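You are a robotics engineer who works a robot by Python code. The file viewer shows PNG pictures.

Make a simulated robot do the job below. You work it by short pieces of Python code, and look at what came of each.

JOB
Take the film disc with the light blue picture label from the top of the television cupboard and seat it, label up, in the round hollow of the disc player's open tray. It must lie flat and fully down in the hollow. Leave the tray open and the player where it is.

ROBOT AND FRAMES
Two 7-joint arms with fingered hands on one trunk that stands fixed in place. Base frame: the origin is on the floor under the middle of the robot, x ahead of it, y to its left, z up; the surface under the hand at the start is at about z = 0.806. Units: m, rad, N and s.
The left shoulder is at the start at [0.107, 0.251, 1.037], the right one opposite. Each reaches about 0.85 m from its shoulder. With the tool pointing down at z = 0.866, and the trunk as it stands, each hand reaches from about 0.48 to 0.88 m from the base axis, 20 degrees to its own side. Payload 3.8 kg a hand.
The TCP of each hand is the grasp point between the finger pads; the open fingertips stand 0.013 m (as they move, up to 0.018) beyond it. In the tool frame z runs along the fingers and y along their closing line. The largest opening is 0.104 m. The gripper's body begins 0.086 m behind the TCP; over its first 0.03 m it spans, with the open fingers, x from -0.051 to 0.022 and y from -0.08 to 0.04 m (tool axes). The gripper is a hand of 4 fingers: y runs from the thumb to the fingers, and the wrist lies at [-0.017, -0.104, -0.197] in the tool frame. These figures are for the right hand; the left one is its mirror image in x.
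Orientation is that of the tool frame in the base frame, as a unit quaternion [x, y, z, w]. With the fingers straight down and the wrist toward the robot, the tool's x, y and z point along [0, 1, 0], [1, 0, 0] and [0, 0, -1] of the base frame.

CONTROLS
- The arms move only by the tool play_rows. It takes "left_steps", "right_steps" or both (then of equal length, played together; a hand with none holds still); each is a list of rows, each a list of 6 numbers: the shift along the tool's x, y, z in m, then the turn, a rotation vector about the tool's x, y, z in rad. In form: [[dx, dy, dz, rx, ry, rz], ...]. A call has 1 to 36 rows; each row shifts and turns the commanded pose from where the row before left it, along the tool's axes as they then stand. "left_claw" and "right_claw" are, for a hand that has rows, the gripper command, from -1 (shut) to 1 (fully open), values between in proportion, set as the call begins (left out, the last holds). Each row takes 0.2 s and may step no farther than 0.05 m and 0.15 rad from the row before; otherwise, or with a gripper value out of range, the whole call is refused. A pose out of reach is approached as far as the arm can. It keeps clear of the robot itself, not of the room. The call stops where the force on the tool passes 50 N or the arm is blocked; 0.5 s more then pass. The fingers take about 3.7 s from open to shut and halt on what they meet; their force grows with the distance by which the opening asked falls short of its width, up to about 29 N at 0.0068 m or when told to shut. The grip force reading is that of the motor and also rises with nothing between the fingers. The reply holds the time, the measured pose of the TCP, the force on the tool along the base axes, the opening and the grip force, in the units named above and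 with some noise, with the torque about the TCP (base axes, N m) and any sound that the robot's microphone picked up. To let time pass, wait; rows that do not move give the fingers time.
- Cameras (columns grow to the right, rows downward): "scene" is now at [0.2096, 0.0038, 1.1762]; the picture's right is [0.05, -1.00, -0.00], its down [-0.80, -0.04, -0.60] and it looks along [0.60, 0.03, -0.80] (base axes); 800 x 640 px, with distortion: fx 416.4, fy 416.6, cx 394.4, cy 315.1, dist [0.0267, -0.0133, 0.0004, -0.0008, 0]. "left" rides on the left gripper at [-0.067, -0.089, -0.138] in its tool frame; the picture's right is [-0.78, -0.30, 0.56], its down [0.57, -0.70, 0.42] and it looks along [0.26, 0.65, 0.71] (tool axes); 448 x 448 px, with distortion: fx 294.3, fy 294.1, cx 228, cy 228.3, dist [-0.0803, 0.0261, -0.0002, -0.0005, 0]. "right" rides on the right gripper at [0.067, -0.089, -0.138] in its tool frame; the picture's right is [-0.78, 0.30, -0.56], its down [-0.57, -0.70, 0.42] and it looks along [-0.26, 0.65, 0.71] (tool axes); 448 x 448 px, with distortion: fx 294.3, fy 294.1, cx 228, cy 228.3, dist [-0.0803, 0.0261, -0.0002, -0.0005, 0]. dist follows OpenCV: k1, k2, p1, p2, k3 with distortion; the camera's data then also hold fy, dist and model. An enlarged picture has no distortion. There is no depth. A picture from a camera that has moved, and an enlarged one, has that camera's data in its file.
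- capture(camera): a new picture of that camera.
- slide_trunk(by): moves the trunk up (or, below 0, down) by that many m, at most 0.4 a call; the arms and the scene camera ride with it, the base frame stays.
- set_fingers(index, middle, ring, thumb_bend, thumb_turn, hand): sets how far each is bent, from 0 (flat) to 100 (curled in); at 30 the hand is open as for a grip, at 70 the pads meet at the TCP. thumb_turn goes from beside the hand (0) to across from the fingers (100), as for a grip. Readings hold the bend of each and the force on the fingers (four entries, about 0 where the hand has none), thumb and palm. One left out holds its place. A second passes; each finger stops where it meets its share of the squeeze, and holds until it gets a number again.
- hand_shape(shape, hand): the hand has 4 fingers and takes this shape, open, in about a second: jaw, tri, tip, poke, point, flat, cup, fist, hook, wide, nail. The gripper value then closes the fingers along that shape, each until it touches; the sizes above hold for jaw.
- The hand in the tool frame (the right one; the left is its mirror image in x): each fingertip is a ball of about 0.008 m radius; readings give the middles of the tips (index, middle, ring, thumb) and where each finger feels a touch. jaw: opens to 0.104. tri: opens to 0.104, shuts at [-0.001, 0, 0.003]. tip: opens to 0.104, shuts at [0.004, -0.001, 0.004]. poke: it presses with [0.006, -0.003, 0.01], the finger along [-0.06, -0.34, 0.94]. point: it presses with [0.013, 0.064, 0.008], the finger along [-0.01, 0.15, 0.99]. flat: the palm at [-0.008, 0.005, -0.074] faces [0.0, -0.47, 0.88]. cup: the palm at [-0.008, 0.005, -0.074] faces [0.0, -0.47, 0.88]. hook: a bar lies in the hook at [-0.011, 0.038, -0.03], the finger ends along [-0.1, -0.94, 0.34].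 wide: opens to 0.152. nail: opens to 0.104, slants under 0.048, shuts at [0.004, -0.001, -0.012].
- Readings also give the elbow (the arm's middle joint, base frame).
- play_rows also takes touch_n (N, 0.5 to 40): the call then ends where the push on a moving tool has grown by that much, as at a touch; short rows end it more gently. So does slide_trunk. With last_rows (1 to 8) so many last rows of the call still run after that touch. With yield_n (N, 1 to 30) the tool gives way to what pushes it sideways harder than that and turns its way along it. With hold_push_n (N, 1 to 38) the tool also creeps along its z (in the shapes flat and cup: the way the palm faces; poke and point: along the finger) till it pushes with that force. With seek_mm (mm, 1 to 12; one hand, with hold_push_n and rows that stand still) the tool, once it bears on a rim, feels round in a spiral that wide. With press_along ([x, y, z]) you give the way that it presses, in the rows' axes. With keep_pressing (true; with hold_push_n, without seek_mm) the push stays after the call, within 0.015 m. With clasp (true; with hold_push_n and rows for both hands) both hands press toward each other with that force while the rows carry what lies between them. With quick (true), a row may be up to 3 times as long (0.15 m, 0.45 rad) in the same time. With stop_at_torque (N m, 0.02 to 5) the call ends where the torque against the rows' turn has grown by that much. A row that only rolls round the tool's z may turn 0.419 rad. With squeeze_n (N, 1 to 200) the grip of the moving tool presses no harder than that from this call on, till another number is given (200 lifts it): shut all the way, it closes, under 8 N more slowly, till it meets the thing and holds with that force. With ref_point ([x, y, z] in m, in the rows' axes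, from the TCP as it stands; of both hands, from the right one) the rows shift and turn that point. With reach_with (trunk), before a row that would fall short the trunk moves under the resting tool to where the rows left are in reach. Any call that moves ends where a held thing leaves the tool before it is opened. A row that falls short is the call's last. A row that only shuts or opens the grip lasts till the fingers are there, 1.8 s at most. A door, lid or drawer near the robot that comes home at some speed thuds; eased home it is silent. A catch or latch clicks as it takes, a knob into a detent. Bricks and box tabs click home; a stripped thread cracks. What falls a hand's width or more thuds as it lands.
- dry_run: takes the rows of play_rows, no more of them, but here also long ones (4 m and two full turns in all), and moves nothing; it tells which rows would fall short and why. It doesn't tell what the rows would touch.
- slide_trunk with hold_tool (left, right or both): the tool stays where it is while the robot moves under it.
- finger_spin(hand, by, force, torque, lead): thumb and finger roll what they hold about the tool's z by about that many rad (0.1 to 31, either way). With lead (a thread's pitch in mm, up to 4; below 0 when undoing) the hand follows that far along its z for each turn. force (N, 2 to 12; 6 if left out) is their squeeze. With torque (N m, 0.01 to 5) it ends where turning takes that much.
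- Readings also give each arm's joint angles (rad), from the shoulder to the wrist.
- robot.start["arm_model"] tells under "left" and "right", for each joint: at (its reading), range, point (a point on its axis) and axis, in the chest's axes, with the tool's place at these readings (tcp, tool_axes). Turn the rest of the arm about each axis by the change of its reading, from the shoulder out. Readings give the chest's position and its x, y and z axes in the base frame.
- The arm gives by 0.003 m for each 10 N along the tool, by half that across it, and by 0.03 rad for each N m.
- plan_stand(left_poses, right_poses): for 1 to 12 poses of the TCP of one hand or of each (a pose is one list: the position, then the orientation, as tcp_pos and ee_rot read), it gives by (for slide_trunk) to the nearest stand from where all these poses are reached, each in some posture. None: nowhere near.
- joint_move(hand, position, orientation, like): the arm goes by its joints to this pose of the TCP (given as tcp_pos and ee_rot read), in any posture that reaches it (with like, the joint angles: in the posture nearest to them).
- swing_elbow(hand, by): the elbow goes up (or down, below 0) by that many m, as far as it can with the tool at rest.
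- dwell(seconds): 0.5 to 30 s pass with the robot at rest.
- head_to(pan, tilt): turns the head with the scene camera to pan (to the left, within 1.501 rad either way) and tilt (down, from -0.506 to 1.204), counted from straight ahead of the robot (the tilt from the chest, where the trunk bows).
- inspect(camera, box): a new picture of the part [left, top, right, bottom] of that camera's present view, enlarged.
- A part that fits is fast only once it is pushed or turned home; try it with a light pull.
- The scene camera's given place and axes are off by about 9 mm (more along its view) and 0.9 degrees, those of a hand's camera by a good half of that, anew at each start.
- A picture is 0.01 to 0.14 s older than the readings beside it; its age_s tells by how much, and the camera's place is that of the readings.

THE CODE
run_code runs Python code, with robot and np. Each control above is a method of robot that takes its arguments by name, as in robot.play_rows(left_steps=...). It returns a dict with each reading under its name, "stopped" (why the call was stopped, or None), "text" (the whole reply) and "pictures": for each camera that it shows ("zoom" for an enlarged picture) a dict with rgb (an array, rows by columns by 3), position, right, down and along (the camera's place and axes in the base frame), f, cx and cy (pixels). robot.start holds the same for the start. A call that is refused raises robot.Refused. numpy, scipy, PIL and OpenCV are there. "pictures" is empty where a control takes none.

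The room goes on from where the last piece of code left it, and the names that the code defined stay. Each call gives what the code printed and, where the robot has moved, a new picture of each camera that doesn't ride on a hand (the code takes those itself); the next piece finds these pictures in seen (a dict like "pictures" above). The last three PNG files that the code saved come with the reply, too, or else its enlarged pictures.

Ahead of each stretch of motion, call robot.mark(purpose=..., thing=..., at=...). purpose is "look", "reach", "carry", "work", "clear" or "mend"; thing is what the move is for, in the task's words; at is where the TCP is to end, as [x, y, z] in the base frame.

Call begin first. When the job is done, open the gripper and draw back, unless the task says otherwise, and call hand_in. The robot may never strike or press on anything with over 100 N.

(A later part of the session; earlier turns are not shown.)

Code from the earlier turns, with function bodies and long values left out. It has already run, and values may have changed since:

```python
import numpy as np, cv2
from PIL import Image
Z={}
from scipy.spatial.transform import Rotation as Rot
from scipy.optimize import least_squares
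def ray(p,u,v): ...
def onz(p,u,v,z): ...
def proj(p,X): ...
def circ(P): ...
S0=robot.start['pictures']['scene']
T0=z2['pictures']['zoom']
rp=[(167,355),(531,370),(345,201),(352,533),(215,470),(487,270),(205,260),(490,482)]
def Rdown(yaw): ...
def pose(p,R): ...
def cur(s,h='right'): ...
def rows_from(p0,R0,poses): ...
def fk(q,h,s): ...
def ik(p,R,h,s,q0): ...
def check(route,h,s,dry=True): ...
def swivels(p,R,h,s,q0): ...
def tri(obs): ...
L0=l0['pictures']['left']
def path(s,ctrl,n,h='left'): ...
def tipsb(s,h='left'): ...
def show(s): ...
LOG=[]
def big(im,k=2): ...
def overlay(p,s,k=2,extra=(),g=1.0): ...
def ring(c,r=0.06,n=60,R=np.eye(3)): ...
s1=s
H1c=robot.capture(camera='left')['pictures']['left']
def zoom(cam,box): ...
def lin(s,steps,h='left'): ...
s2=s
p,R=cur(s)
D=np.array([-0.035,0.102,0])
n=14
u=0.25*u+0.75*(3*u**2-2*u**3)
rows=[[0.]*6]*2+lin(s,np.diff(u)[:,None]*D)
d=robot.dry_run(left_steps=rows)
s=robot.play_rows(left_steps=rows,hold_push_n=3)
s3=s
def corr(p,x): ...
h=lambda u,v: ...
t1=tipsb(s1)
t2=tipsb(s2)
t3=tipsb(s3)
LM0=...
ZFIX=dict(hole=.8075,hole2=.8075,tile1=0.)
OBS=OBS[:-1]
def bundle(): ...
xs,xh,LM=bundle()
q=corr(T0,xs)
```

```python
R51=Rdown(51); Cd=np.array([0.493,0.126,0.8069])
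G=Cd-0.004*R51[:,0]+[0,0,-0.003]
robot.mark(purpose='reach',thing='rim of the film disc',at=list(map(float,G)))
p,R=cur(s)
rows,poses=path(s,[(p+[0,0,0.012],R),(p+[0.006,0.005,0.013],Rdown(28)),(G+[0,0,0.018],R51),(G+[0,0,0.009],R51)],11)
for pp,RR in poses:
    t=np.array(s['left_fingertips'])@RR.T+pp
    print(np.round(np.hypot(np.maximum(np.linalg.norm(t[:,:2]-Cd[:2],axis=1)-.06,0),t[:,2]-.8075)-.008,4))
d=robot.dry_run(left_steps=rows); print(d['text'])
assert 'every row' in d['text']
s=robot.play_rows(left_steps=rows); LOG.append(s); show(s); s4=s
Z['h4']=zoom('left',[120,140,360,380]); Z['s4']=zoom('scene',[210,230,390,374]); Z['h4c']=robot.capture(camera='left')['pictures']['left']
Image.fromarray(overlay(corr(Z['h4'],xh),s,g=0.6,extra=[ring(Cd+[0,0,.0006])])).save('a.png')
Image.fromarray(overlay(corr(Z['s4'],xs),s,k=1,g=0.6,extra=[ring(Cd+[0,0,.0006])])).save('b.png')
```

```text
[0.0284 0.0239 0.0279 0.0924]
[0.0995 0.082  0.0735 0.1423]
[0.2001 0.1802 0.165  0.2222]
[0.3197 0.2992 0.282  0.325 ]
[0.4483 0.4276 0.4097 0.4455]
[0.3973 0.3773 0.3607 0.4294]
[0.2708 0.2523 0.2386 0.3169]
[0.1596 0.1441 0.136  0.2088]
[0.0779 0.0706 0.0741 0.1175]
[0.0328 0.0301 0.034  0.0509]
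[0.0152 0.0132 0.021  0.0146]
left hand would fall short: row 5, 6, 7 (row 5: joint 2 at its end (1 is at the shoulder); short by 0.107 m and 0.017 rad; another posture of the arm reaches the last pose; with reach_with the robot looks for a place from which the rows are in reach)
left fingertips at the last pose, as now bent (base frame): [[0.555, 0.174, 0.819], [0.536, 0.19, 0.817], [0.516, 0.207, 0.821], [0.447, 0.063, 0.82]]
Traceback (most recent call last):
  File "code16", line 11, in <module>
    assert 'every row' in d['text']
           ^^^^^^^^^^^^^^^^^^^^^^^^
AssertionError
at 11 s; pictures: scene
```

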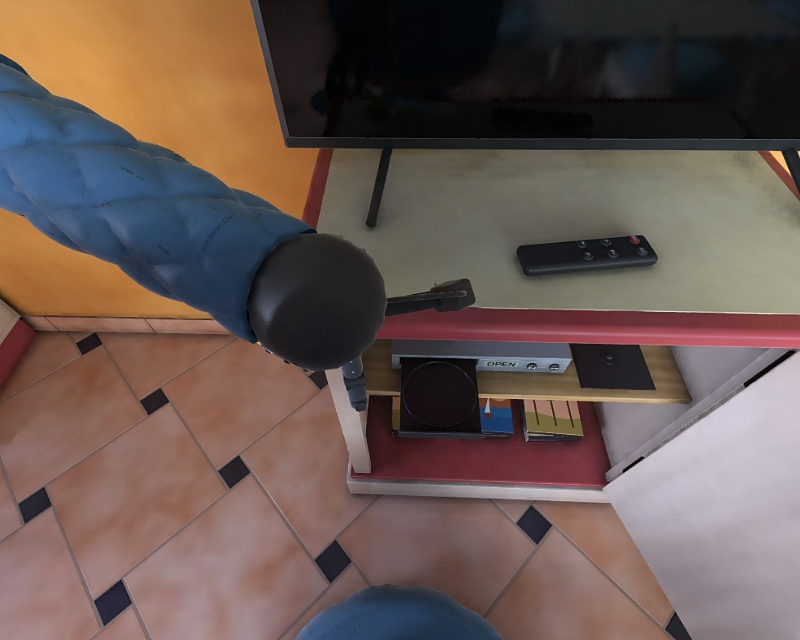

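```python
def cur(s,h='left'):
    return np.array(s[h+'_tcp_pos'],float),Rot.from_quat(s[h+'_ee_rot']).as_matrix()
p,R=cur(s)
rows,poses=path(s,[(p+[0,0,0.012],R),(p+[0.006,0.005,0.013],Rdown(28)),(G+[0,0,0.018],R51),(G+[0,0,0.009],R51)],11)
for pp,RR in poses:
    t=np.array(s['left_fingertips'])@RR.T+pp
    print(pp,np.round(np.hypot(np.maximum(np.linalg.norm(t[:,:2]-Cd[:2],axis=1)-.06,0),t[:,2]-.8075)-.008,4))
d=robot.dry_run(left_steps=rows); print(d['text'])
assert 'every row' in d['text'] and np.abs(np.array(rows)[:,:3]).max()<0.015
robot.mark(purpose='reach',thing='rim of the film disc',at=list(map(float,G)))
s=robot.play_rows(left_steps=rows); LOG.append(s); show(s); s4=s
Z['h4']=zoom('left',[120,140,360,380]); Z['s4']=zoom('scene',[210,230,390,374]); Z['h4c']=robot.capture(camera='left')['pictures']['left']
Image.fromarray(overlay(corr(Z['h4'],xh),s,g=0.6,extra=[ring(Cd+[0,0,.0006])])).save('a.png')
Image.fromarray(overlay(corr(Z['s4'],xs),s,k=1,g=0.6,extra=[ring(Cd+[0,0,.0006])])).save('b.png')
```

```text
[0.4486 0.0794 0.8138] [0.0076 0.0059 0.0099 0.0733]
[0.4511 0.0815 0.8205] [0.0141 0.0124 0.0163 0.0719]
[0.4561 0.0859 0.821 ] [0.0144 0.0126 0.0165 0.0661]
[0.4618 0.0913 0.8212] [0.0145 0.0127 0.0166 0.0592]
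[0.4681 0.0971 0.8213] [0.0147 0.0129 0.0168 0.0517]
[0.4745 0.1031 0.8215] [0.0148 0.013  0.0169 0.0439]
[0.4807 0.109  0.8214] [0.0147 0.0129 0.0174 0.0365]
[0.4865 0.1144 0.8208] [0.0148 0.0128 0.0193 0.0297]
[0.4913 0.1189 0.8194] [0.0159 0.0138 0.0213 0.0236]
[0.4948 0.1222 0.8169] [0.0165 0.0145 0.0222 0.0185]
[0.4961 0.1235 0.8129] [0.0152 0.0132 0.021  0.0146]
every row is in reach
left fingertips at the last pose, as now bent (base frame): [[0.555, 0.174, 0.819], [0.536, 0.19, 0.816], [0.516, 0.207, 0.82], [0.447, 0.063, 0.819]]
time: 13.8
left_tcp_pos: [0.4962, 0.1249, 0.8108]
left_ee_rot: [0.332, 0.943, -0.003, -0.003]
left_ft_force: [0.2, 0.1, 0.2]
left_torque: [0.01, -0.03, -0.01]
left_finger_gap: 0.1382
left_grip_force: 0.1
left_shape: wide
left_bend: [19.0, 20.0, 18.0, 0.0, 96.0]
left_finger forces: [0.0, 0.0, 0.0, 0.0, 0.0, 0.0]
left_fingertips: [[-0.014, 0.0762, -0.0088], [0.011, 0.0769, -0.007], [0.0377, 0.0769, -0.0109], [-0.0003, -0.0781, -0.008]]
left_joint angles: [2.075, 0.351, -1.943, 2.072, 1.325, -1.754, 2.583]
left_elbow: [0.4111, 0.3354, 1.111]
left joints allow a turn about the tool's z of: [1.745, -1.047]
trunk travel left (down, up): [-0.191, 0.565]
chest position: [0.0913, -0.0014, 1.0416]
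chest axes: [[0.972, 0.0002, -0.2349], [0.0, 1.0, 0.0008], [0.2349, -0.0008, 0.972]]
head pan, tilt: [0.051, 0.923]
stopped None
tips [[0.5549 0.1756 0.819 ]
 [0.5359 0.1918 0.8173]
 [0.5151 0.2085 0.8212]
 [0.4476 0.0639 0.8194]]
at 14 s; pictures: scene, a.png, b.png
```

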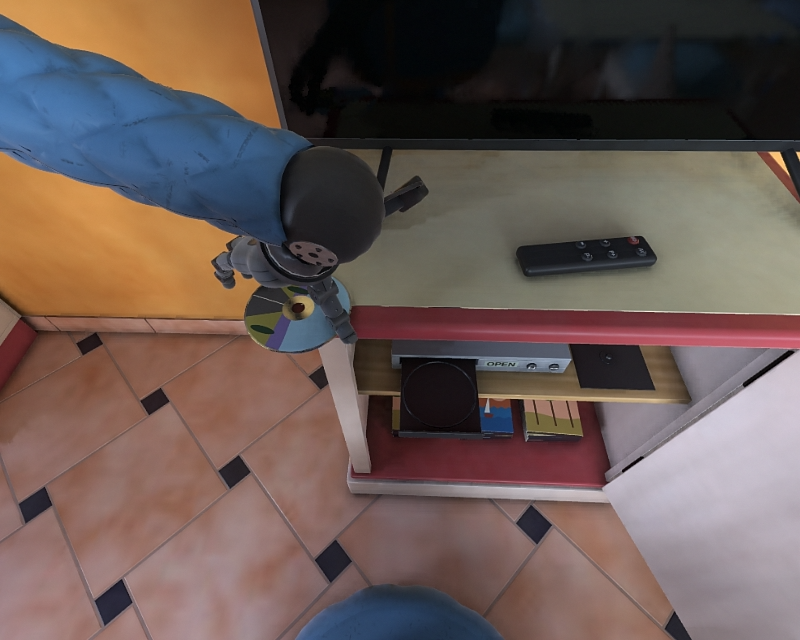

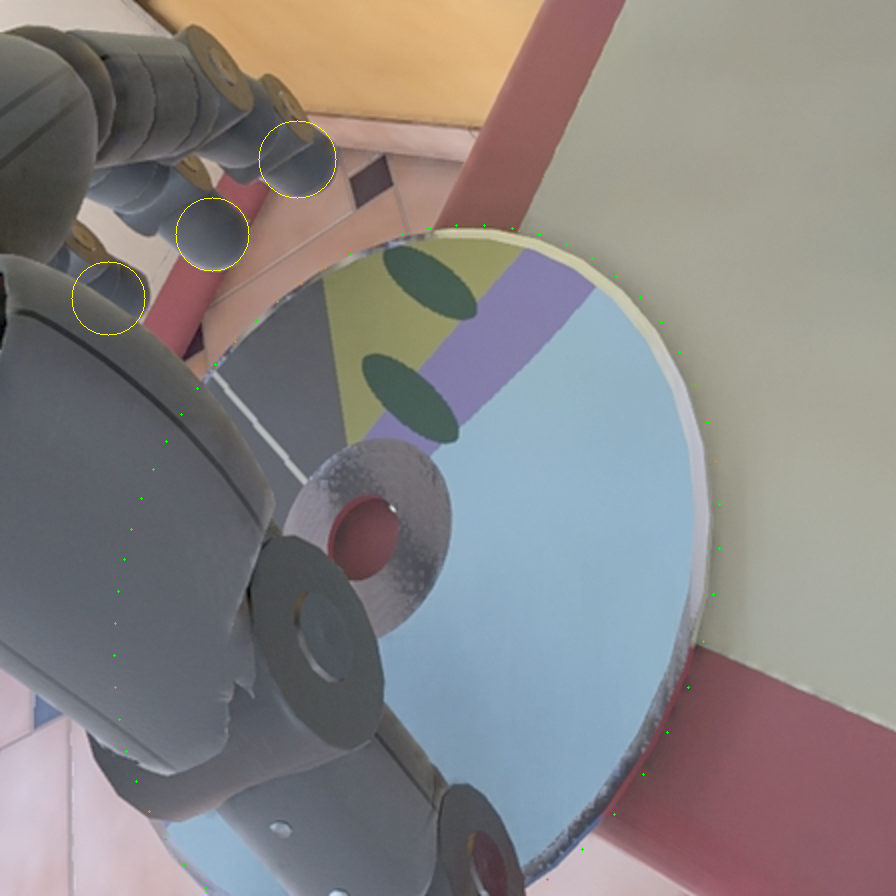

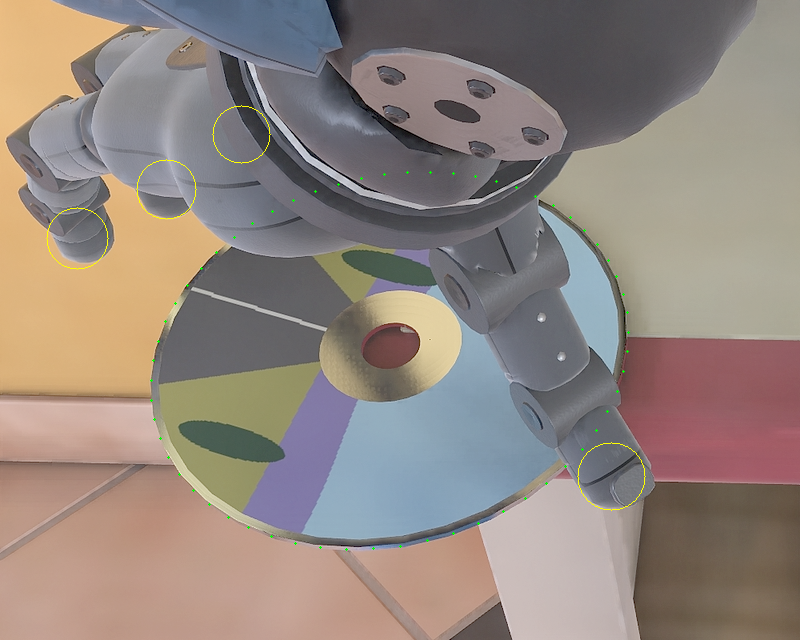

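```python
Cd=np.array([0.4927,0.126,0.8069]); G=Cd-0.004*R51[:,0]+[0,0,-0.003]
rows,poses=path(s,[(G,R51)],3)
s=robot.play_rows(left_steps=rows); LOG.append(s); print(s['left_tcp_pos'],s['left_ee_rot'],s['left_finger forces'],s['stopped'])
p,R=cur(s); print('disc in tool',R.T@(Cd-p))
assert np.linalg.norm(p-G)<0.0022 and max(s['left_finger forces'])<0.5
s=robot.play_rows(left_steps=[[0.]*6]*3,left_claw=-1,squeeze_n=5); LOG.append(s); show(s); s5=s
Z['h5']=zoom('left',[120,140,360,380]); Z['s5']=zoom('scene',[210,230,390,374])
Image.fromarray(overlay(corr(Z['h5'],xh),s,g=0.6,extra=[ring(Cd+[0,0,.0006])])).save('a.png')
Image.fromarray(overlay(corr(Z['s5'],xs),s,k=1,g=0.6,extra=[ring(Cd+[0,0,.0006])])).save('b.png')
```

```text
[0.4959, 0.1208, 0.8048] [0.332, 0.943, 0.0, 0.0] [0.0, 0.1, 0.1, 0.0, 0.0, 0.0] None
disc in tool [ 0.0058  0.002  -0.0021]
Traceback (most recent call last):
  File "code18", line 6, in <module>
    assert np.linalg.norm(p-G)<0.0022 and max(s['left_finger forces'])<0.5
           ^^^^^^^^^^^^^^^^^^^^^^^^^^^^^^^^^^^^^^^^^^^^^^^^^^^^^^^^^^^^^^^
AssertionError
at 15 s; pictures: scene
```

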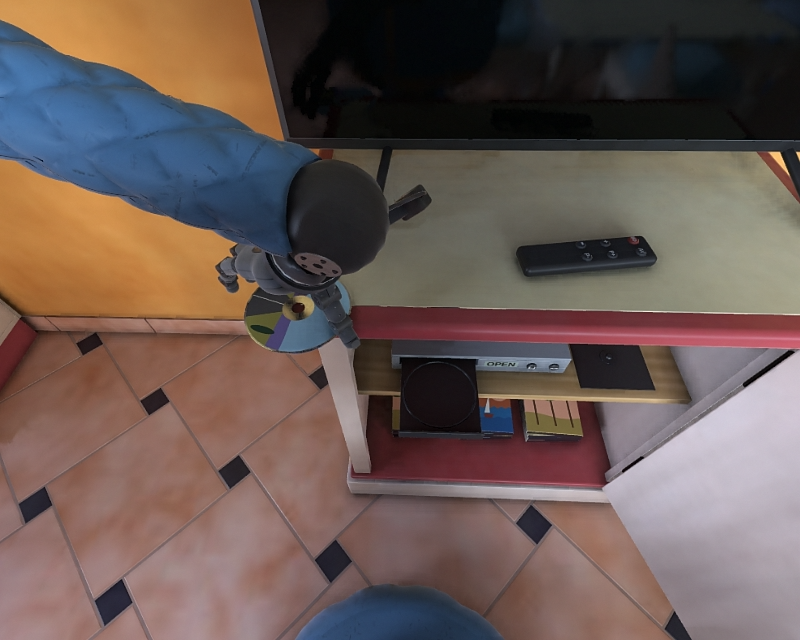

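```python
s=robot.play_rows(left_steps=lin(s,[[0,0.0018,-0.001]])+[[0.]*6]*6,left_claw=-1,squeeze_n=5); LOG.append(s); show(s); s5=s
Z['h5']=zoom('left',[120,140,360,380]); Z['s5']=zoom('scene',[210,230,390,374])
Image.fromarray(overlay(corr(Z['h5'],xh),s,g=0.6,extra=[ring(Cd+[0,0,.0006])])).save('a.png')
Image.fromarray(overlay(corr(Z['s5'],xs),s,k=1,g=0.6,extra=[ring(Cd+[0,0,.0006])])).save('b.png')
```

```text
time: 16.6
left_tcp_pos: [0.4968, 0.1228, 0.8046]
left_ee_rot: [0.332, 0.943, 0.002, 0.002]
left_ft_force: [-0.8, -0.7, 2.8]
left_mean force: [0.0, -0.1, 1.31]
left_torque: [0.06, -0.09, 0.03]
left_finger_gap: 0.1113
left_grip_force: 4.9
left_shape: wide
left_bend: [27.0, 29.0, 32.0, 9.0, 97.0]
left_finger forces: [6.6, 1.1, 0.0, 0.0, 7.3, 0.0]
left_fingertips: [[-0.0128, 0.0617, 0.001], [0.0103, 0.0618, 0.0013], [0.035, 0.0582, 0.0], [0.0002, -0.0677, -0.003]]
left_touch: [[-0.0111, 0.054, -0.0034], [0.0111, 0.0555, -0.0007], -, [0.0004, -0.0623, -0.0032]]
left_joint angles: [2.063, 0.342, -1.951, 2.079, 1.304, -1.756, 2.604]
left_elbow: [0.4123, 0.3317, 1.1083]
left joints allow a turn about the tool's z of: [1.745, -1.047]
trunk travel left (down, up): [-0.191, 0.565]
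chest position: [0.0908, -0.0015, 1.0417]
chest axes: [[0.9721, 0.0002, -0.2344], [0.0, 1.0, 0.0009], [0.2344, -0.0009, 0.9721]]
head pan, tilt: [0.051, 0.923]
stopped None
tips [[0.5454 0.1629 0.8039]
 [0.5275 0.1774 0.8036]
 [0.506  0.1901 0.8048]
 [0.4542 0.0702 0.8073]]
at 17 s; pictures: scene, a.png, b.png
```

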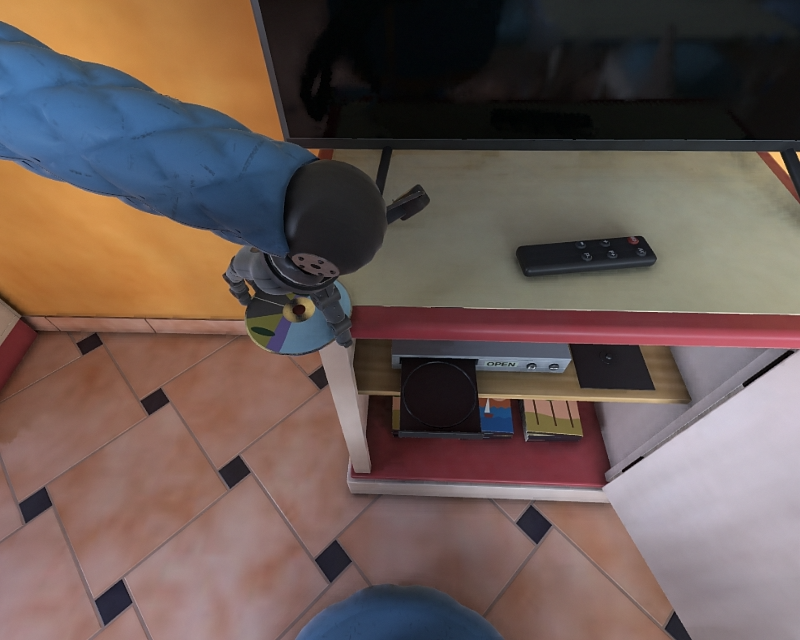

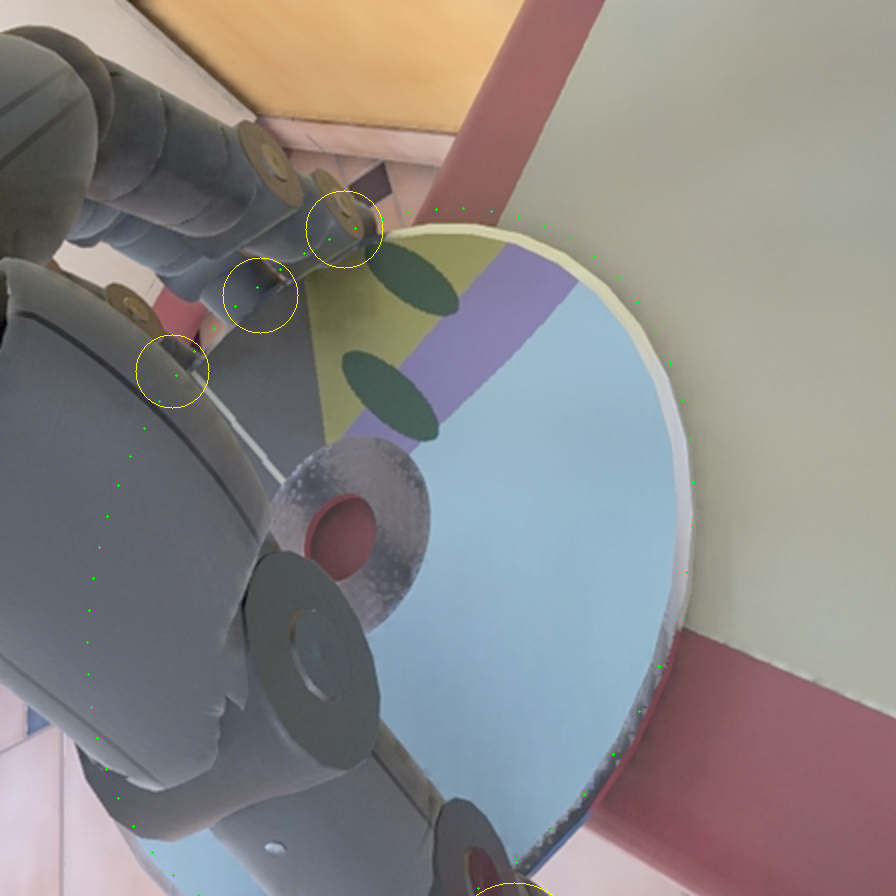

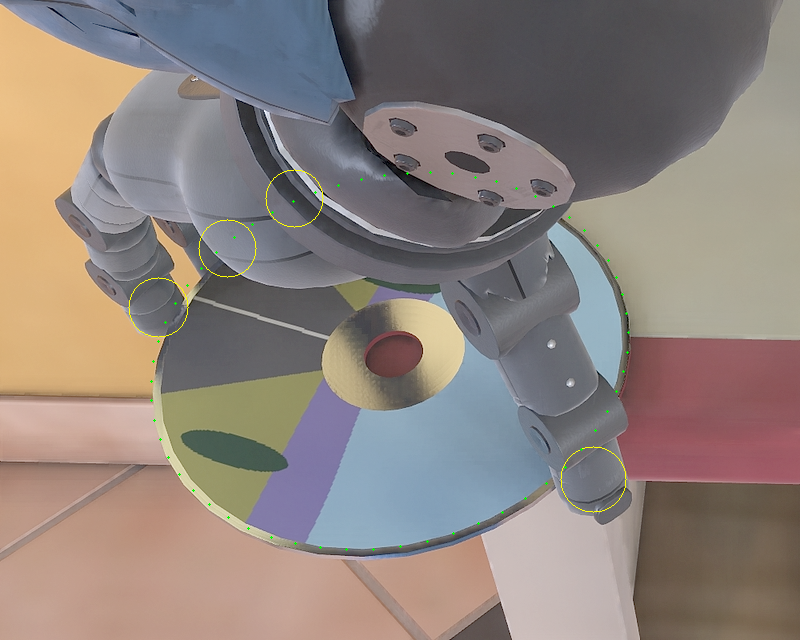

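```python
robot.mark(purpose='carry',thing="film disc to the round hollow of the player's tray",at=[0.537,-0.056,0.525])
s=robot.play_rows(left_steps=lin(s,[[0,0,.003],[0,0,.005],[-.001,0,.006],[-.003,0,.005],[-.004,-.001,.002]])); LOG.append(s); show(s); s6=s
Z['h6']=zoom('left',[120,140,360,380]); Z['s6']=zoom('scene',[210,230,390,374])
p,R=cur(s); ct=np.array([0.005,-0.003,-0.0035])
Image.fromarray(overlay(corr(Z['h6'],xh),s,g=0.6,extra=[ring(p+R@ct,R=R)])).save('a.png')
Image.fromarray(overlay(corr(Z['s6'],xs),s,k=1,g=0.6,extra=[ring(p+R@ct,R=R)])).save('b.png')
```

```text
time: 18.5
left_tcp_pos: [0.4869, 0.1225, 0.8235]
left_ee_rot: [0.332, 0.943, 0.0, 0.001]
left_ft_force: [-0.7, -1.0, -0.3]
left_torque: [0.0, 0.0, 0.0]
left_finger_gap: 0.11
left_grip_force: 4.7
left_shape: wide
left_bend: [28.0, 28.0, 32.0, 12.0, 97.0]
left_finger forces: [3.0, 2.6, 0.1, 0.1, 5.2, 0.0]
left_fingertips: [[-0.012, 0.0602, 0.002], [0.0106, 0.0626, 0.0035], [0.035, 0.0582, 0.0], [-0.0002, -0.0676, -0.0027]]
left_touch: [[-0.0102, 0.0546, 0.0045], [0.0108, 0.0574, -0.0003], -, [0.0005, -0.0611, -0.0022]]
left_joint angles: [2.091, 0.353, -1.916, 2.108, 1.349, -1.784, 2.608]
left_elbow: [0.4087, 0.3354, 1.1177]
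left joints allow a turn about the tool's z of: [1.92, -1.047]
trunk travel left (down, up): [-0.191, 0.565]
chest position: [0.091, -0.0013, 1.0416]
chest axes: [[0.9721, 0.0002, -0.2347], [0.0, 1.0, 0.0008], [0.2347, -0.0008, 0.9721]]
head pan, tilt: [0.051, 0.923]
stopped None
tips [[0.534  0.1619 0.8216]
 [0.5179 0.1779 0.82  ]
 [0.4961 0.1898 0.8235]
 [0.4447 0.0697 0.8262]]
at 19 s; pictures: scene, a.png, b.png
```

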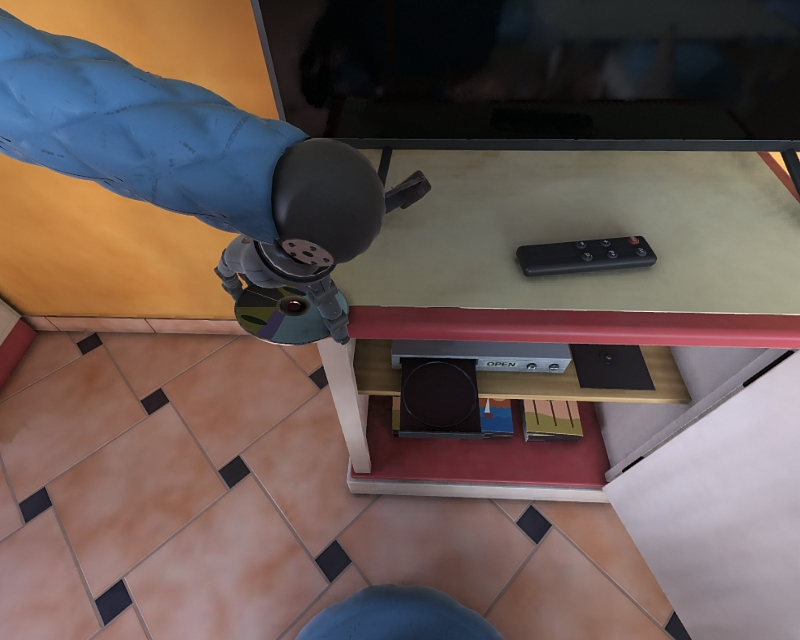

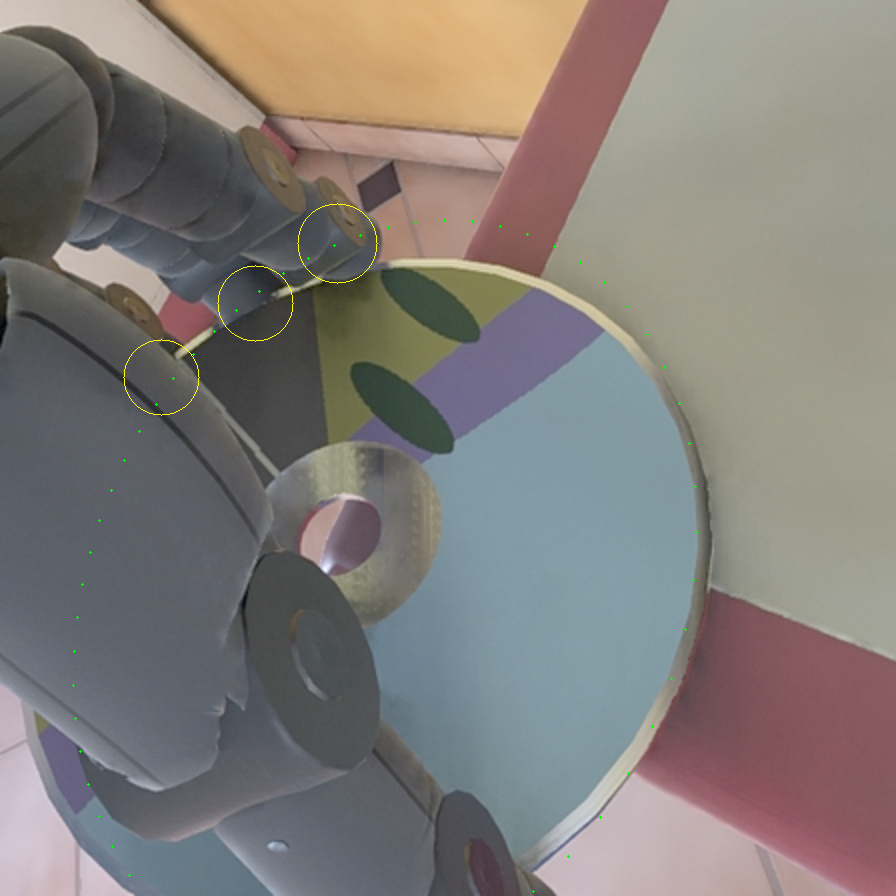

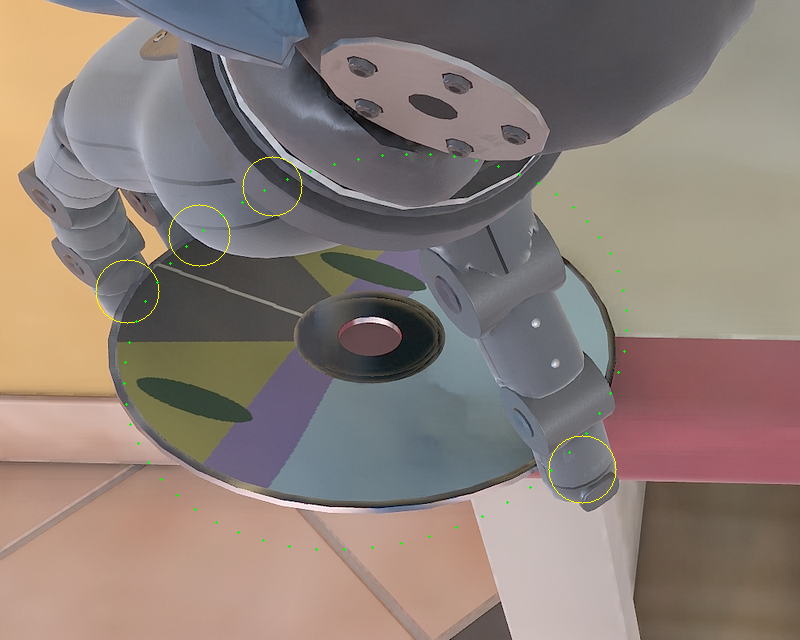

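```python
def fitdisc(views,c0,hole=()):
    def f(x):
        n=Rot.from_rotvec([x[3],x[4],0]).apply([0,0,1]); r=[]
        for q,pts,rad in views:
            for u,v in pts:
                d=ray(q,u,v); o=q['position']; X=o+d*((x[:3]-o)@n)/(d@n); r.append(np.linalg.norm(X-x[:3])-rad)
        for q,uv in hole:
            r+=list((proj(q,x[:3])[0]-uv)/q['f']*((x[:3]-q['position'])@q['along']))
        return np.array(r)*1000
    r=least_squares(f,np.r_[c0,0.01,0.01],x_scale=.01); n=Rot.from_rotvec([r.x[3],r.x[4],0]).apply([0,0,1])
    return r.x[:3],n,r.fun
qs=corr(Z['s6'],xs); qh=corr(Z['h6'],xh)
c,n,res=fitdisc([(qs,[(108,360),(124,410),(190,466),(270,497),(360,508),(470,496),(615,350),(600,294),(570,260),(130,297),(180,243)],.0598),
 (qh,[h(*a) for a in [(430,259),(500,264),(600,312),(660,370),(700,460),(712,540),(695,660),(640,760),(570,832),(25,715),(45,810),(275,292)]],.0598)],[.482,.123,.824],hole=[(qs,(370,336)),(qh,h(340,534))])
p,R=cur(s); print(c,n,np.round(res,1)); print('tool',R.T@(c-p),R.T@n,'tilt',np.degrees(np.arccos(n[2])),'lowest',c[2]-.06*np.hypot(*n[:2])-.0012)
for t in tipsb(s):
    d=t-c; hh=d@n+.0006; print('tip above plane',round(hh,4),'radial',round(np.linalg.norm(d-(d@n)*n),4))
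a=zoom('left',[150,170,240,260]); b=zoom('scene',[205,245,285,309]); c2=zoom('scene',[295,290,375,354])
Image.fromarray(overlay(corr(a,xh),s,g=0.6)).save('a.png'); Image.fromarray(overlay(corr(b,xs),s,k=1,g=0.6)).save('b.png'); Image.fromarray(overlay(corr(c2,xs),s,k=1,g=0.6)).save('c.png')
z=zoom('left',[120,140,360,380]); print(np.abs(z['rgb'].astype(float)-Z['h6']['rgb']).mean())
```

```text
[0.4827 0.1259 0.8243] [ 0.2459 -0.1468  0.9581] [ 0.1  0.3 -0.4 -0.3 -0.2  0.7 -0.6  0.1  0.2 -1.   0.5 -0.3  0.3 -0.4
 -0.1 -0.4 -0.1  0.5  0.  -0.6 -0.8  0.9  0.   0.1  0.3 -0.3  0.1]
tool [ 0.0054  0.     -0.0008] [-0.2855  0.0402 -0.9575] tilt 16.642618669216247 lowest 0.8059458064133477
tip above plane 0.0053 radial 0.0625
tip above plane -0.0025 radial 0.0629
tip above plane -0.0063 radial 0.0649
tip above plane 0.0013 radial 0.0679
6.486520780187075
at 19 s; pictures: a.png, b.png, c.png
```

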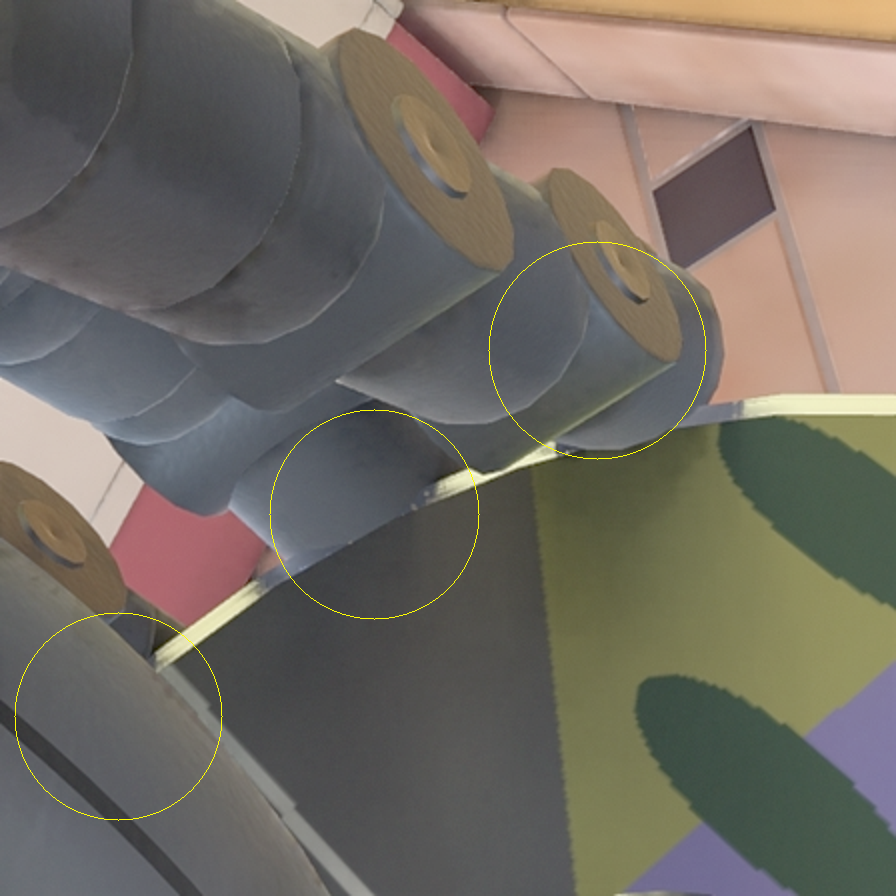

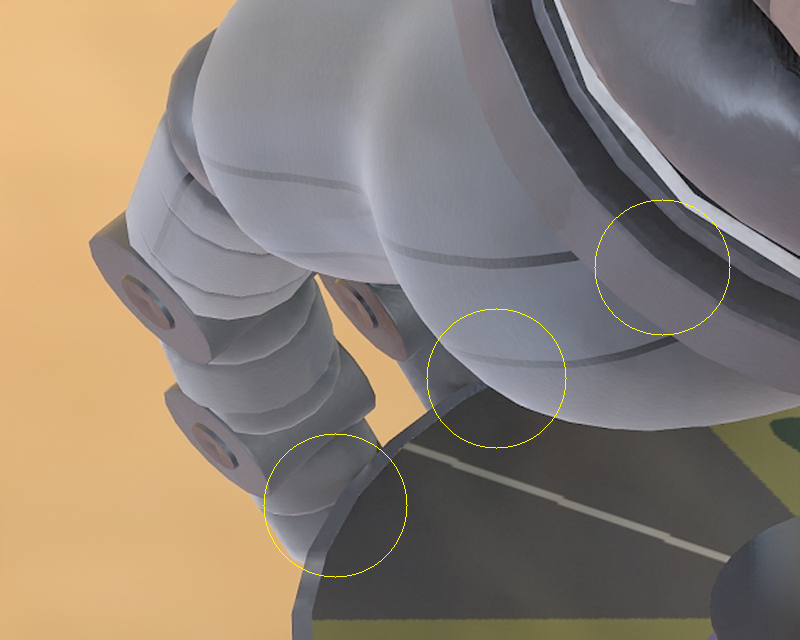

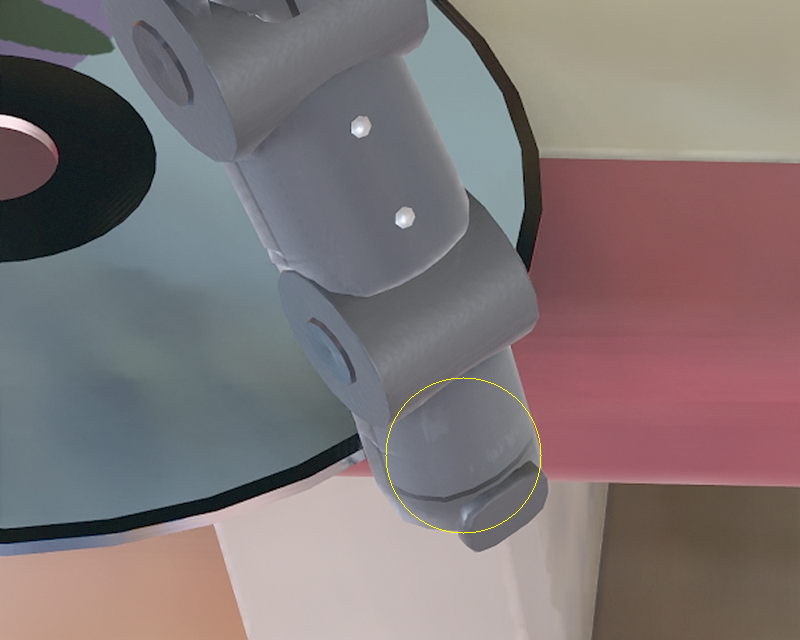

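```python
robot.mark(purpose='mend',thing='film disc: level it in the grip',at=[0.498,0.1225,0.806])
s=robot.play_rows(left_steps=lin(s,[[.003,0,0],[.005,0,0],[.003,0,0]])+[[0.]*6]*2); LOG.append(s); show(s); s7=s
Z['h7']=zoom('left',[120,140,360,380]); Z['s7']=zoom('scene',[210,230,390,374])
Image.fromarray(overlay(corr(Z['h7'],xh),s,g=0.6)).save('a.png')
Image.fromarray(overlay(corr(Z['s7'],xs),s,k=1,g=0.6)).save('b.png')
```

```text
time: 19.7
left_tcp_pos: [0.4992, 0.1228, 0.8218]
left_ee_rot: [0.332, 0.943, 0.0, 0.001]
left_ft_force: [-0.8, 0.2, 0.0]
left_mean force: [0.22, -0.22, -0.3]
left_torque: [0.01, 0.0, -0.03]
left_finger_gap: 0.11
left_grip_force: 5.4
left_shape: wide
left_bend: [28.0, 28.0, 32.0, 12.0, 97.0]
left_finger forces: [3.0, 2.5, 0.0, 0.0, 5.1, 0.0]
left_fingertips: [[-0.012, 0.0602, 0.002], [0.0106, 0.0626, 0.0035], [0.035, 0.0582, 0.0], [-0.0002, -0.0676, -0.0027]]
left_touch: [[-0.0096, 0.0539, 0.0044], [0.0105, 0.0567, 0.0006], -, [-0.0002, -0.0612, -0.0017]]
left_joint angles: [2.087, 0.351, -1.916, 2.07, 1.339, -1.775, 2.573]
left_elbow: [0.4088, 0.3357, 1.1176]
left joints allow a turn about the tool's z of: [1.92, -1.047]
trunk travel left (down, up): [-0.191, 0.565]
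chest position: [0.091, -0.0013, 1.0416]
chest axes: [[0.9721, 0.0002, -0.2347], [0.0, 1.0, 0.0008], [0.2347, -0.0008, 0.9721]]
head pan, tilt: [0.051, 0.923]
stopped None
tips [[0.5463 0.1622 0.8199]
 [0.5302 0.1782 0.8183]
 [0.5084 0.1901 0.8218]
 [0.457  0.07   0.8245]]
at 20 s; pictures: scene, a.png, b.png
```

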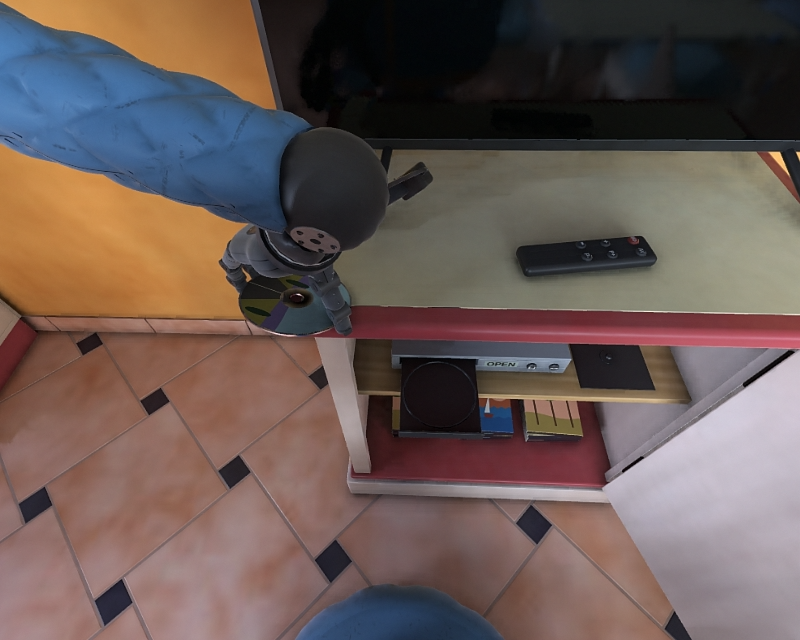

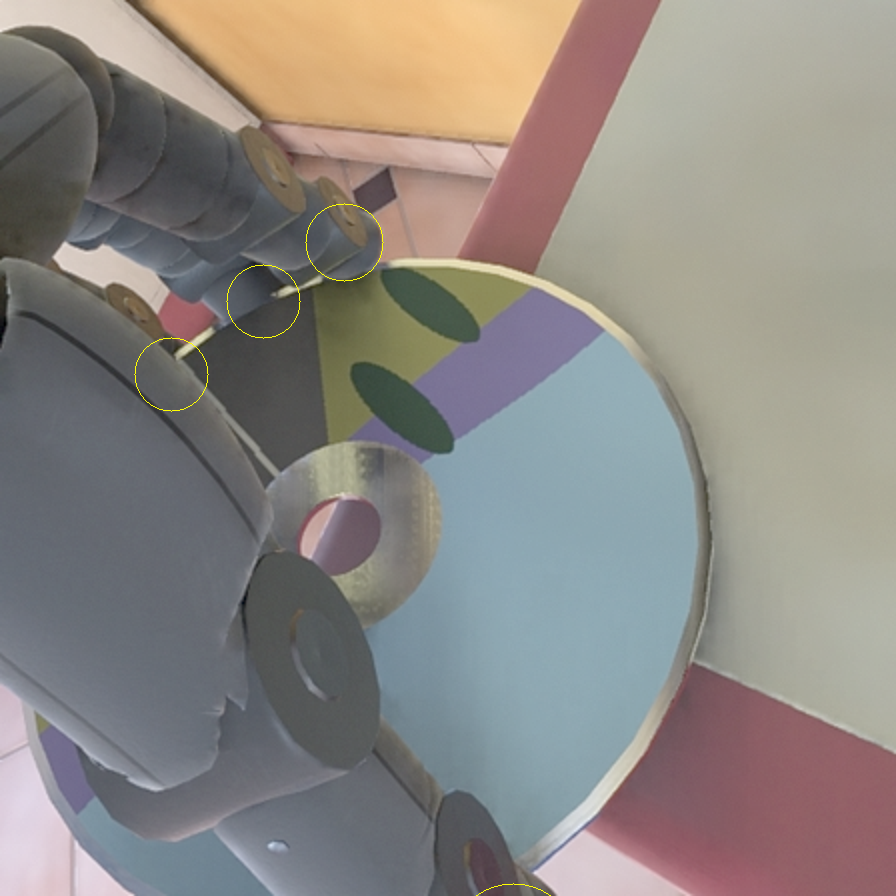

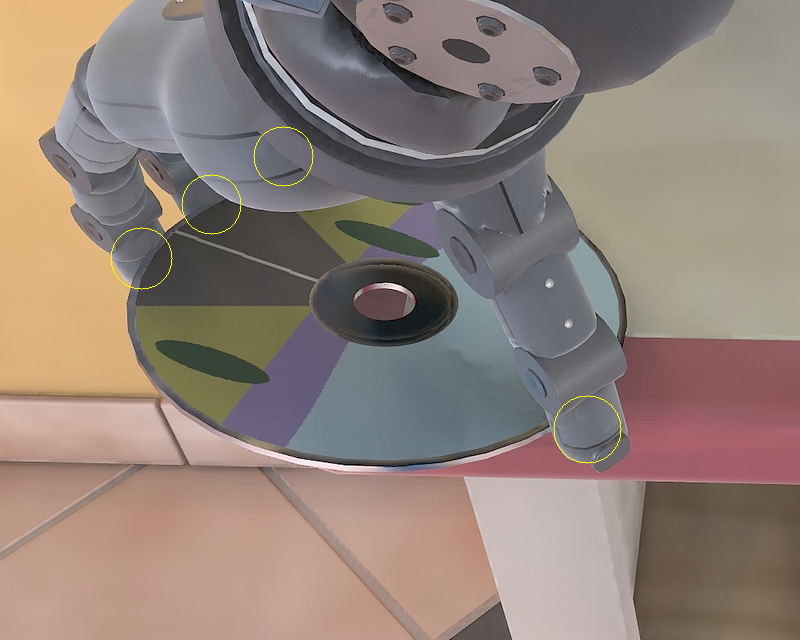

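```python
def shift(a,b,box):
    x0,y0,x1,y1=box
    A=cv2.cvtColor(a['rgb'],cv2.COLOR_RGB2GRAY)[y0:y1,x0:x1].astype(np.float32); B=cv2.cvtColor(b['rgb'],cv2.COLOR_RGB2GRAY)[y0:y1,x0:x1].astype(np.float32)
    cc,W=cv2.findTransformECC(A,B,np.eye(2,3,dtype=np.float32),cv2.MOTION_TRANSLATION); return round(cc,3),W[:,2]
BX=[(195,148,285,200),(165,172,240,218)]
print([shift(Z['h6'],Z['h7'],b) for b in BX],'px; mm per px',0.2/Z['h7']['f']*1000)
# hand camera in the tool frame
PP=[];MM=[]
for k,ss in [('h1f',s1),('h2f',s2),('h3',s3),('h4',s4),('h5',s5),('h6',s6),('h7',s7)]:
    p,R=cur(ss); z=Z[k]; PP.append(R.T@(z['position']-p)); MM.append(R.T@np.stack([z['right'],z['down'],z['along']],1))
print(np.array(PP)); CP=np.mean(PP,0); CM=Rot.from_matrix(MM).mean().as_matrix(); print(CP)
def intool(z):
    q=dict(z); q['position']=CP; q['right'],q['down'],q['along']=CM.T; return corr(q,xh)
def campose(z):
    R=Rot.from_matrix(np.stack([z['right'],z['down'],z['along']],1)@CM.T).as_matrix(); return z['position']-R@CP,R
def totool(q,p,R):
    q=dict(q); q['position']=R.T@(q['position']-p)
    for k in('right','down','along'): q[k]=R.T@q[k]
    return q
def best(ss,z):
    p,R=cur(ss); p2,R2=campose(z); return (p+p2)/2,R2
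hp=[h(*a) for a in [(430,259),(500,264),(600,312),(660,370),(700,460),(709,540),(695,660),(640,760),(570,832),(25,715),(45,810),(275,292)]]
q6=totool(corr(Z['s6'],xs),*best(s6,Z['h6'])); q7=totool(corr(Z['s7'],xs),*best(s7,Z['h7'])); qh=intool(Z['h7'])
v6=(q6,[(108,360),(124,410),(190,466),(270,497),(360,508),(470,496),(615,350),(600,294),(570,260),(130,297),(180,243)],.0598)
v7=(q7,[(126,320),(140,367),(200,422),(280,455),(365,465),(470,454),(627,320),(612,266),(582,232),(150,255)],.0598)
for V,Hh in [([(qh,hp,.0598)],[(qh,h(340,534))]),([v6,v7],[(q6,(370,336)),(q7,(384,301))]),([v6,v7,(qh,hp,.0598)],[(q6,(370,336)),(q7,(384,301)),(qh,h(340,534))])]:
    c,n,res=fitdisc(V,[.005,-.002,-.001],hole=Hh); print(c,n,np.degrees(np.arccos(n[2])),np.round(np.abs(res).max(),1))
CT,NT=c,-n
def hold(c,yaw,tilt):
    """TCP pose that puts the disc's middle at c, with that much of its tilt left (deg)"""
    R0=Rdown(yaw); n=R0@NT; ax=np.cross(n,[0,0,1]); ang=np.arcsin(np.linalg.norm(ax)); ax/=np.linalg.norm(ax)
    R=Rot.from_rotvec(ax*(ang-np.radians(tilt))).as_matrix()@R0; return np.array(c)-R@CT,R
ctrl=[hold([0.492,0.124,0.848],51,10),hold([0.378,0.07,0.848],48,8),hold([0.376,0.02,0.78],32,8),hold([0.385,-0.045,0.65],-5,8)]
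rows,poses=path(s,ctrl,24)
for pp,RR in poses:
    P=np.vstack([ring(pp+RR@CT,R=Rot.align_vectors([RR@NT],[[0,0,1]])[0].as_matrix()),np.array(s['left_fingertips'])@RR.T+pp])
    print(np.round(pp,3),round(np.linalg.norm(P-np.clip(P,[0.468,-0.56,0.775],[0.9,0.155,0.8063]),axis=1).min(),4),end=' | ')
print(np.abs(rows).max(0)); print(robot.dry_run(left_steps=rows)['text'])
check(poses[2::3],'left',s,dry=False)
```

```text
[(0.993, array([ 0.0051, -0.1607], dtype=float32)), (0.996, array([0.1024, 0.1503], dtype=float32))] px; mm per px 0.3761519653940192
[[-0.0675 -0.0873 -0.1358]
 [-0.0685 -0.0882 -0.1385]
 [-0.068  -0.09   -0.1375]
 [-0.0689 -0.09   -0.1376]
 [-0.0674 -0.0912 -0.1387]
 [-0.0689 -0.0887 -0.1362]
 [-0.0683 -0.091  -0.139 ]]
[-0.0682 -0.0895 -0.1376]
[ 0.0064 -0.0006 -0.0021] [ 0.2823 -0.039   0.9585] 16.557133702141734 1.0
[ 0.0053 -0.0002 -0.0012] [ 0.2834 -0.0399  0.9582] 16.633241970429243 0.9
[ 0.0059 -0.0011 -0.0025] [ 0.2853 -0.044   0.9574] 16.78165162746631 1.2
[0.498 0.122 0.826] 0.006 | [0.495 0.121 0.832] 0.0133 | [0.488 0.117 0.838] 0.021 | [0.476 0.111 0.843] 0.0271 | [0.461 0.104 0.845] 0.0307 | [0.443 0.095 0.846] 0.0323 | [0.424 0.085 0.846] 0.0318 | [0.405 0.073 0.842] 0.0304 | [0.39  0.06  0.833] 0.0314 | [0.383 0.046 0.819] 0.0316 | [0.382 0.034 0.803] 0.0315 | [0.381 0.024 0.787] 0.0297 | [0.382 0.015 0.771] 0.0281 | [0.382 0.006 0.755] 0.0322 | [ 0.382 -0.003  0.74 ] 0.0421 | [ 0.383 -0.011  0.725] 0.0542 | [ 0.383 -0.019  0.711] 0.0669 | [ 0.384 -0.026  0.698] 0.0792 | [ 0.384 -0.032  0.686] 0.0907 | [ 0.385 -0.037  0.675] 0.1009 | [ 0.385 -0.042  0.666] 0.1093 | [ 0.385 -0.046  0.658] 0.1163 | [ 0.385 -0.049  0.652] 0.1216 | [ 0.386 -0.051  0.648] 0.1252 | [0.0083 0.0212 0.017  0.0114 0.0308 0.0741]
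left hand would fall short: row 11, 12, 13, 14, 15, 16, 17, 18, 19, 20, 21, 22, 23 (row 11: the arm would meet the robot's body; short by 0.011 m and 0.035 rad; another posture of the arm reaches the last pose; with reach_with the robot looks for a place from which the rows are in reach)
left fingertips at the last pose, as now bent (base frame): [[0.443, -0.069, 0.651], [0.448, -0.046, 0.647], [0.445, -0.022, 0.646], [0.318, -0.045, 0.65]]
[0.4883 0.1169 0.8379] [ 2.11  0.37 -1.9   2.14  1.32 -1.78  2.65] 0.0 elbow [0.405 0.339 1.124] wrist [0.396 0.055 1.031]
[0.4431 0.0951 0.8463] [ 2.12  0.3  -1.85  2.28  1.36 -1.83  2.84] 0.0 elbow [0.409 0.316 1.13 ] wrist [0.34  0.04  1.037]
[0.3904 0.0599 0.8327] [ 1.98  0.15 -1.75  2.36  1.35 -1.98  3.  ] 0.0 elbow [0.425 0.268 1.091] wrist [0.281 0.015 1.022]
[0.3815 0.0241 0.7871] [ 1.92  0.05 -1.88  2.33  1.15 -1.89  2.92] 0.0 elbow [0.428 0.236 1.068] wrist [0.265 0.002 0.977]
[ 0.3823 -0.003   0.74  ] [ 1.88 -0.01 -2.02  2.28  0.93 -1.74  2.78] 0.0 elbow [0.428 0.22  1.05 ] wrist [0.264 0.001 0.929]
[ 0.3837 -0.0256  0.6981] [ 1.84 -0.05 -2.15  2.21  0.74 -1.58  2.66] 0.0 elbow [0.427 0.209 1.035] wrist [0.269 0.003 0.888]
[ 0.3849 -0.0423  0.666 ] [ 1.81 -0.08 -2.24  2.14  0.61 -1.45  2.58] 0.0 elbow [0.426 0.202 1.022] wrist [0.276 0.004 0.855]
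[ 0.3856 -0.0513  0.6485] [ 1.79 -0.09 -2.29  2.09  0.54 -1.37  2.53] 0.0 elbow [0.425 0.198 1.015] wrist [0.281 0.004 0.838]
at 20 s; pictures: scene
```

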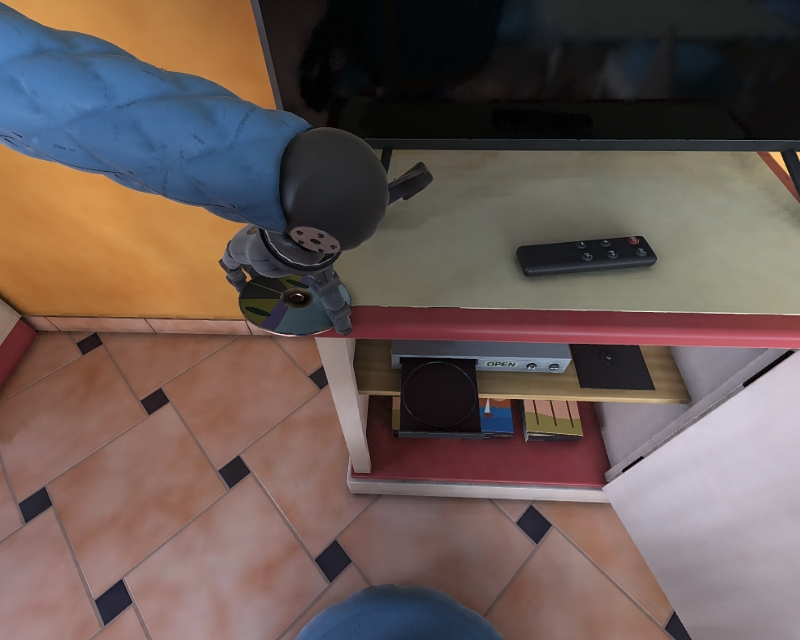

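```python
BODY=np.array([[x,0.075,z] for x in(-.025,0.012,.051) for z in(0,-.03)]+[[x,0.06,-.06] for x in(-.025,.051)]+[[x,y,z] for x in(-.025,.051) for y,z in((.04,-.09),(.02,-.12),(-.08,-.11))])
def clear(poses,s):
    out=[]
    for pp,RR in poses:
        P=np.vstack([ring(pp+RR@CT,R=Rot.align_vectors([RR@NT],[[0,0,1]])[0].as_matrix()),BODY@RR.T+pp,[pp+RR@CP],[pp+RR@np.array([.017,-.104,-.197])],[pp+RR@np.array([.017,-.071,-.153])]])
        d=np.linalg.norm(P-np.clip(P,[0.468,-0.56,0.778],[0.9,0.155,0.8063]),axis=1); d[-3]-=.025; d[-2:]-=.037
        out.append(d.min())
    return np.array(out)
C={
'A':[hold([0.492,0.124,0.848],51,12),hold([0.385,0.09,0.848],55,16),hold([0.385,0.07,0.76],50,16),hold([0.40,0.0,0.66],10,12),hold([0.42,-0.045,0.62],-10,8)],
'B':[hold([0.492,0.12,0.852],48,10),hold([0.44,0.0,0.852],0,8),hold([0.385,-0.06,0.845],-35,8),hold([0.385,-0.06,0.76],-35,8),hold([0.385,-0.055,0.65],-25,8)],
'C':[hold([0.492,0.12,0.852],48,10),hold([0.44,0.02,0.852],10,8),hold([0.383,-0.05,0.845],-20,8),hold([0.383,-0.055,0.76],-20,8),hold([0.385,-0.055,0.65],-20,8)],
'D':[hold([0.492,0.12,0.852],48,10),hold([0.44,0.0,0.852],-5,8),hold([0.38,-0.06,0.845],-50,8),hold([0.38,-0.055,0.76],-50,8),hold([0.385,-0.055,0.65],-35,8)],
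}
for k,ctrl in C.items():
    rows,poses=path(s,ctrl,26); print(k,np.round(clear(poses,s)[2:].min(),3),np.abs(rows).max(0),robot.dry_run(left_steps=rows)['text'].split('\n')[0])
```

```text
A 0.004 [0.0117 0.0176 0.0233 0.0049 0.0205 0.088 ] every row is in reach
B 0.0 [0.0136 0.0124 0.0279 0.0173 0.0254 0.115 ] every row is in reach
C 0.0 [0.0134 0.013  0.0268 0.0144 0.0252 0.097 ] every row is in reach
D 0.001 [0.0138 0.0123 0.0304 0.0198 0.0266 0.1319] every row is in reach
at 20 s; pictures: scene
```

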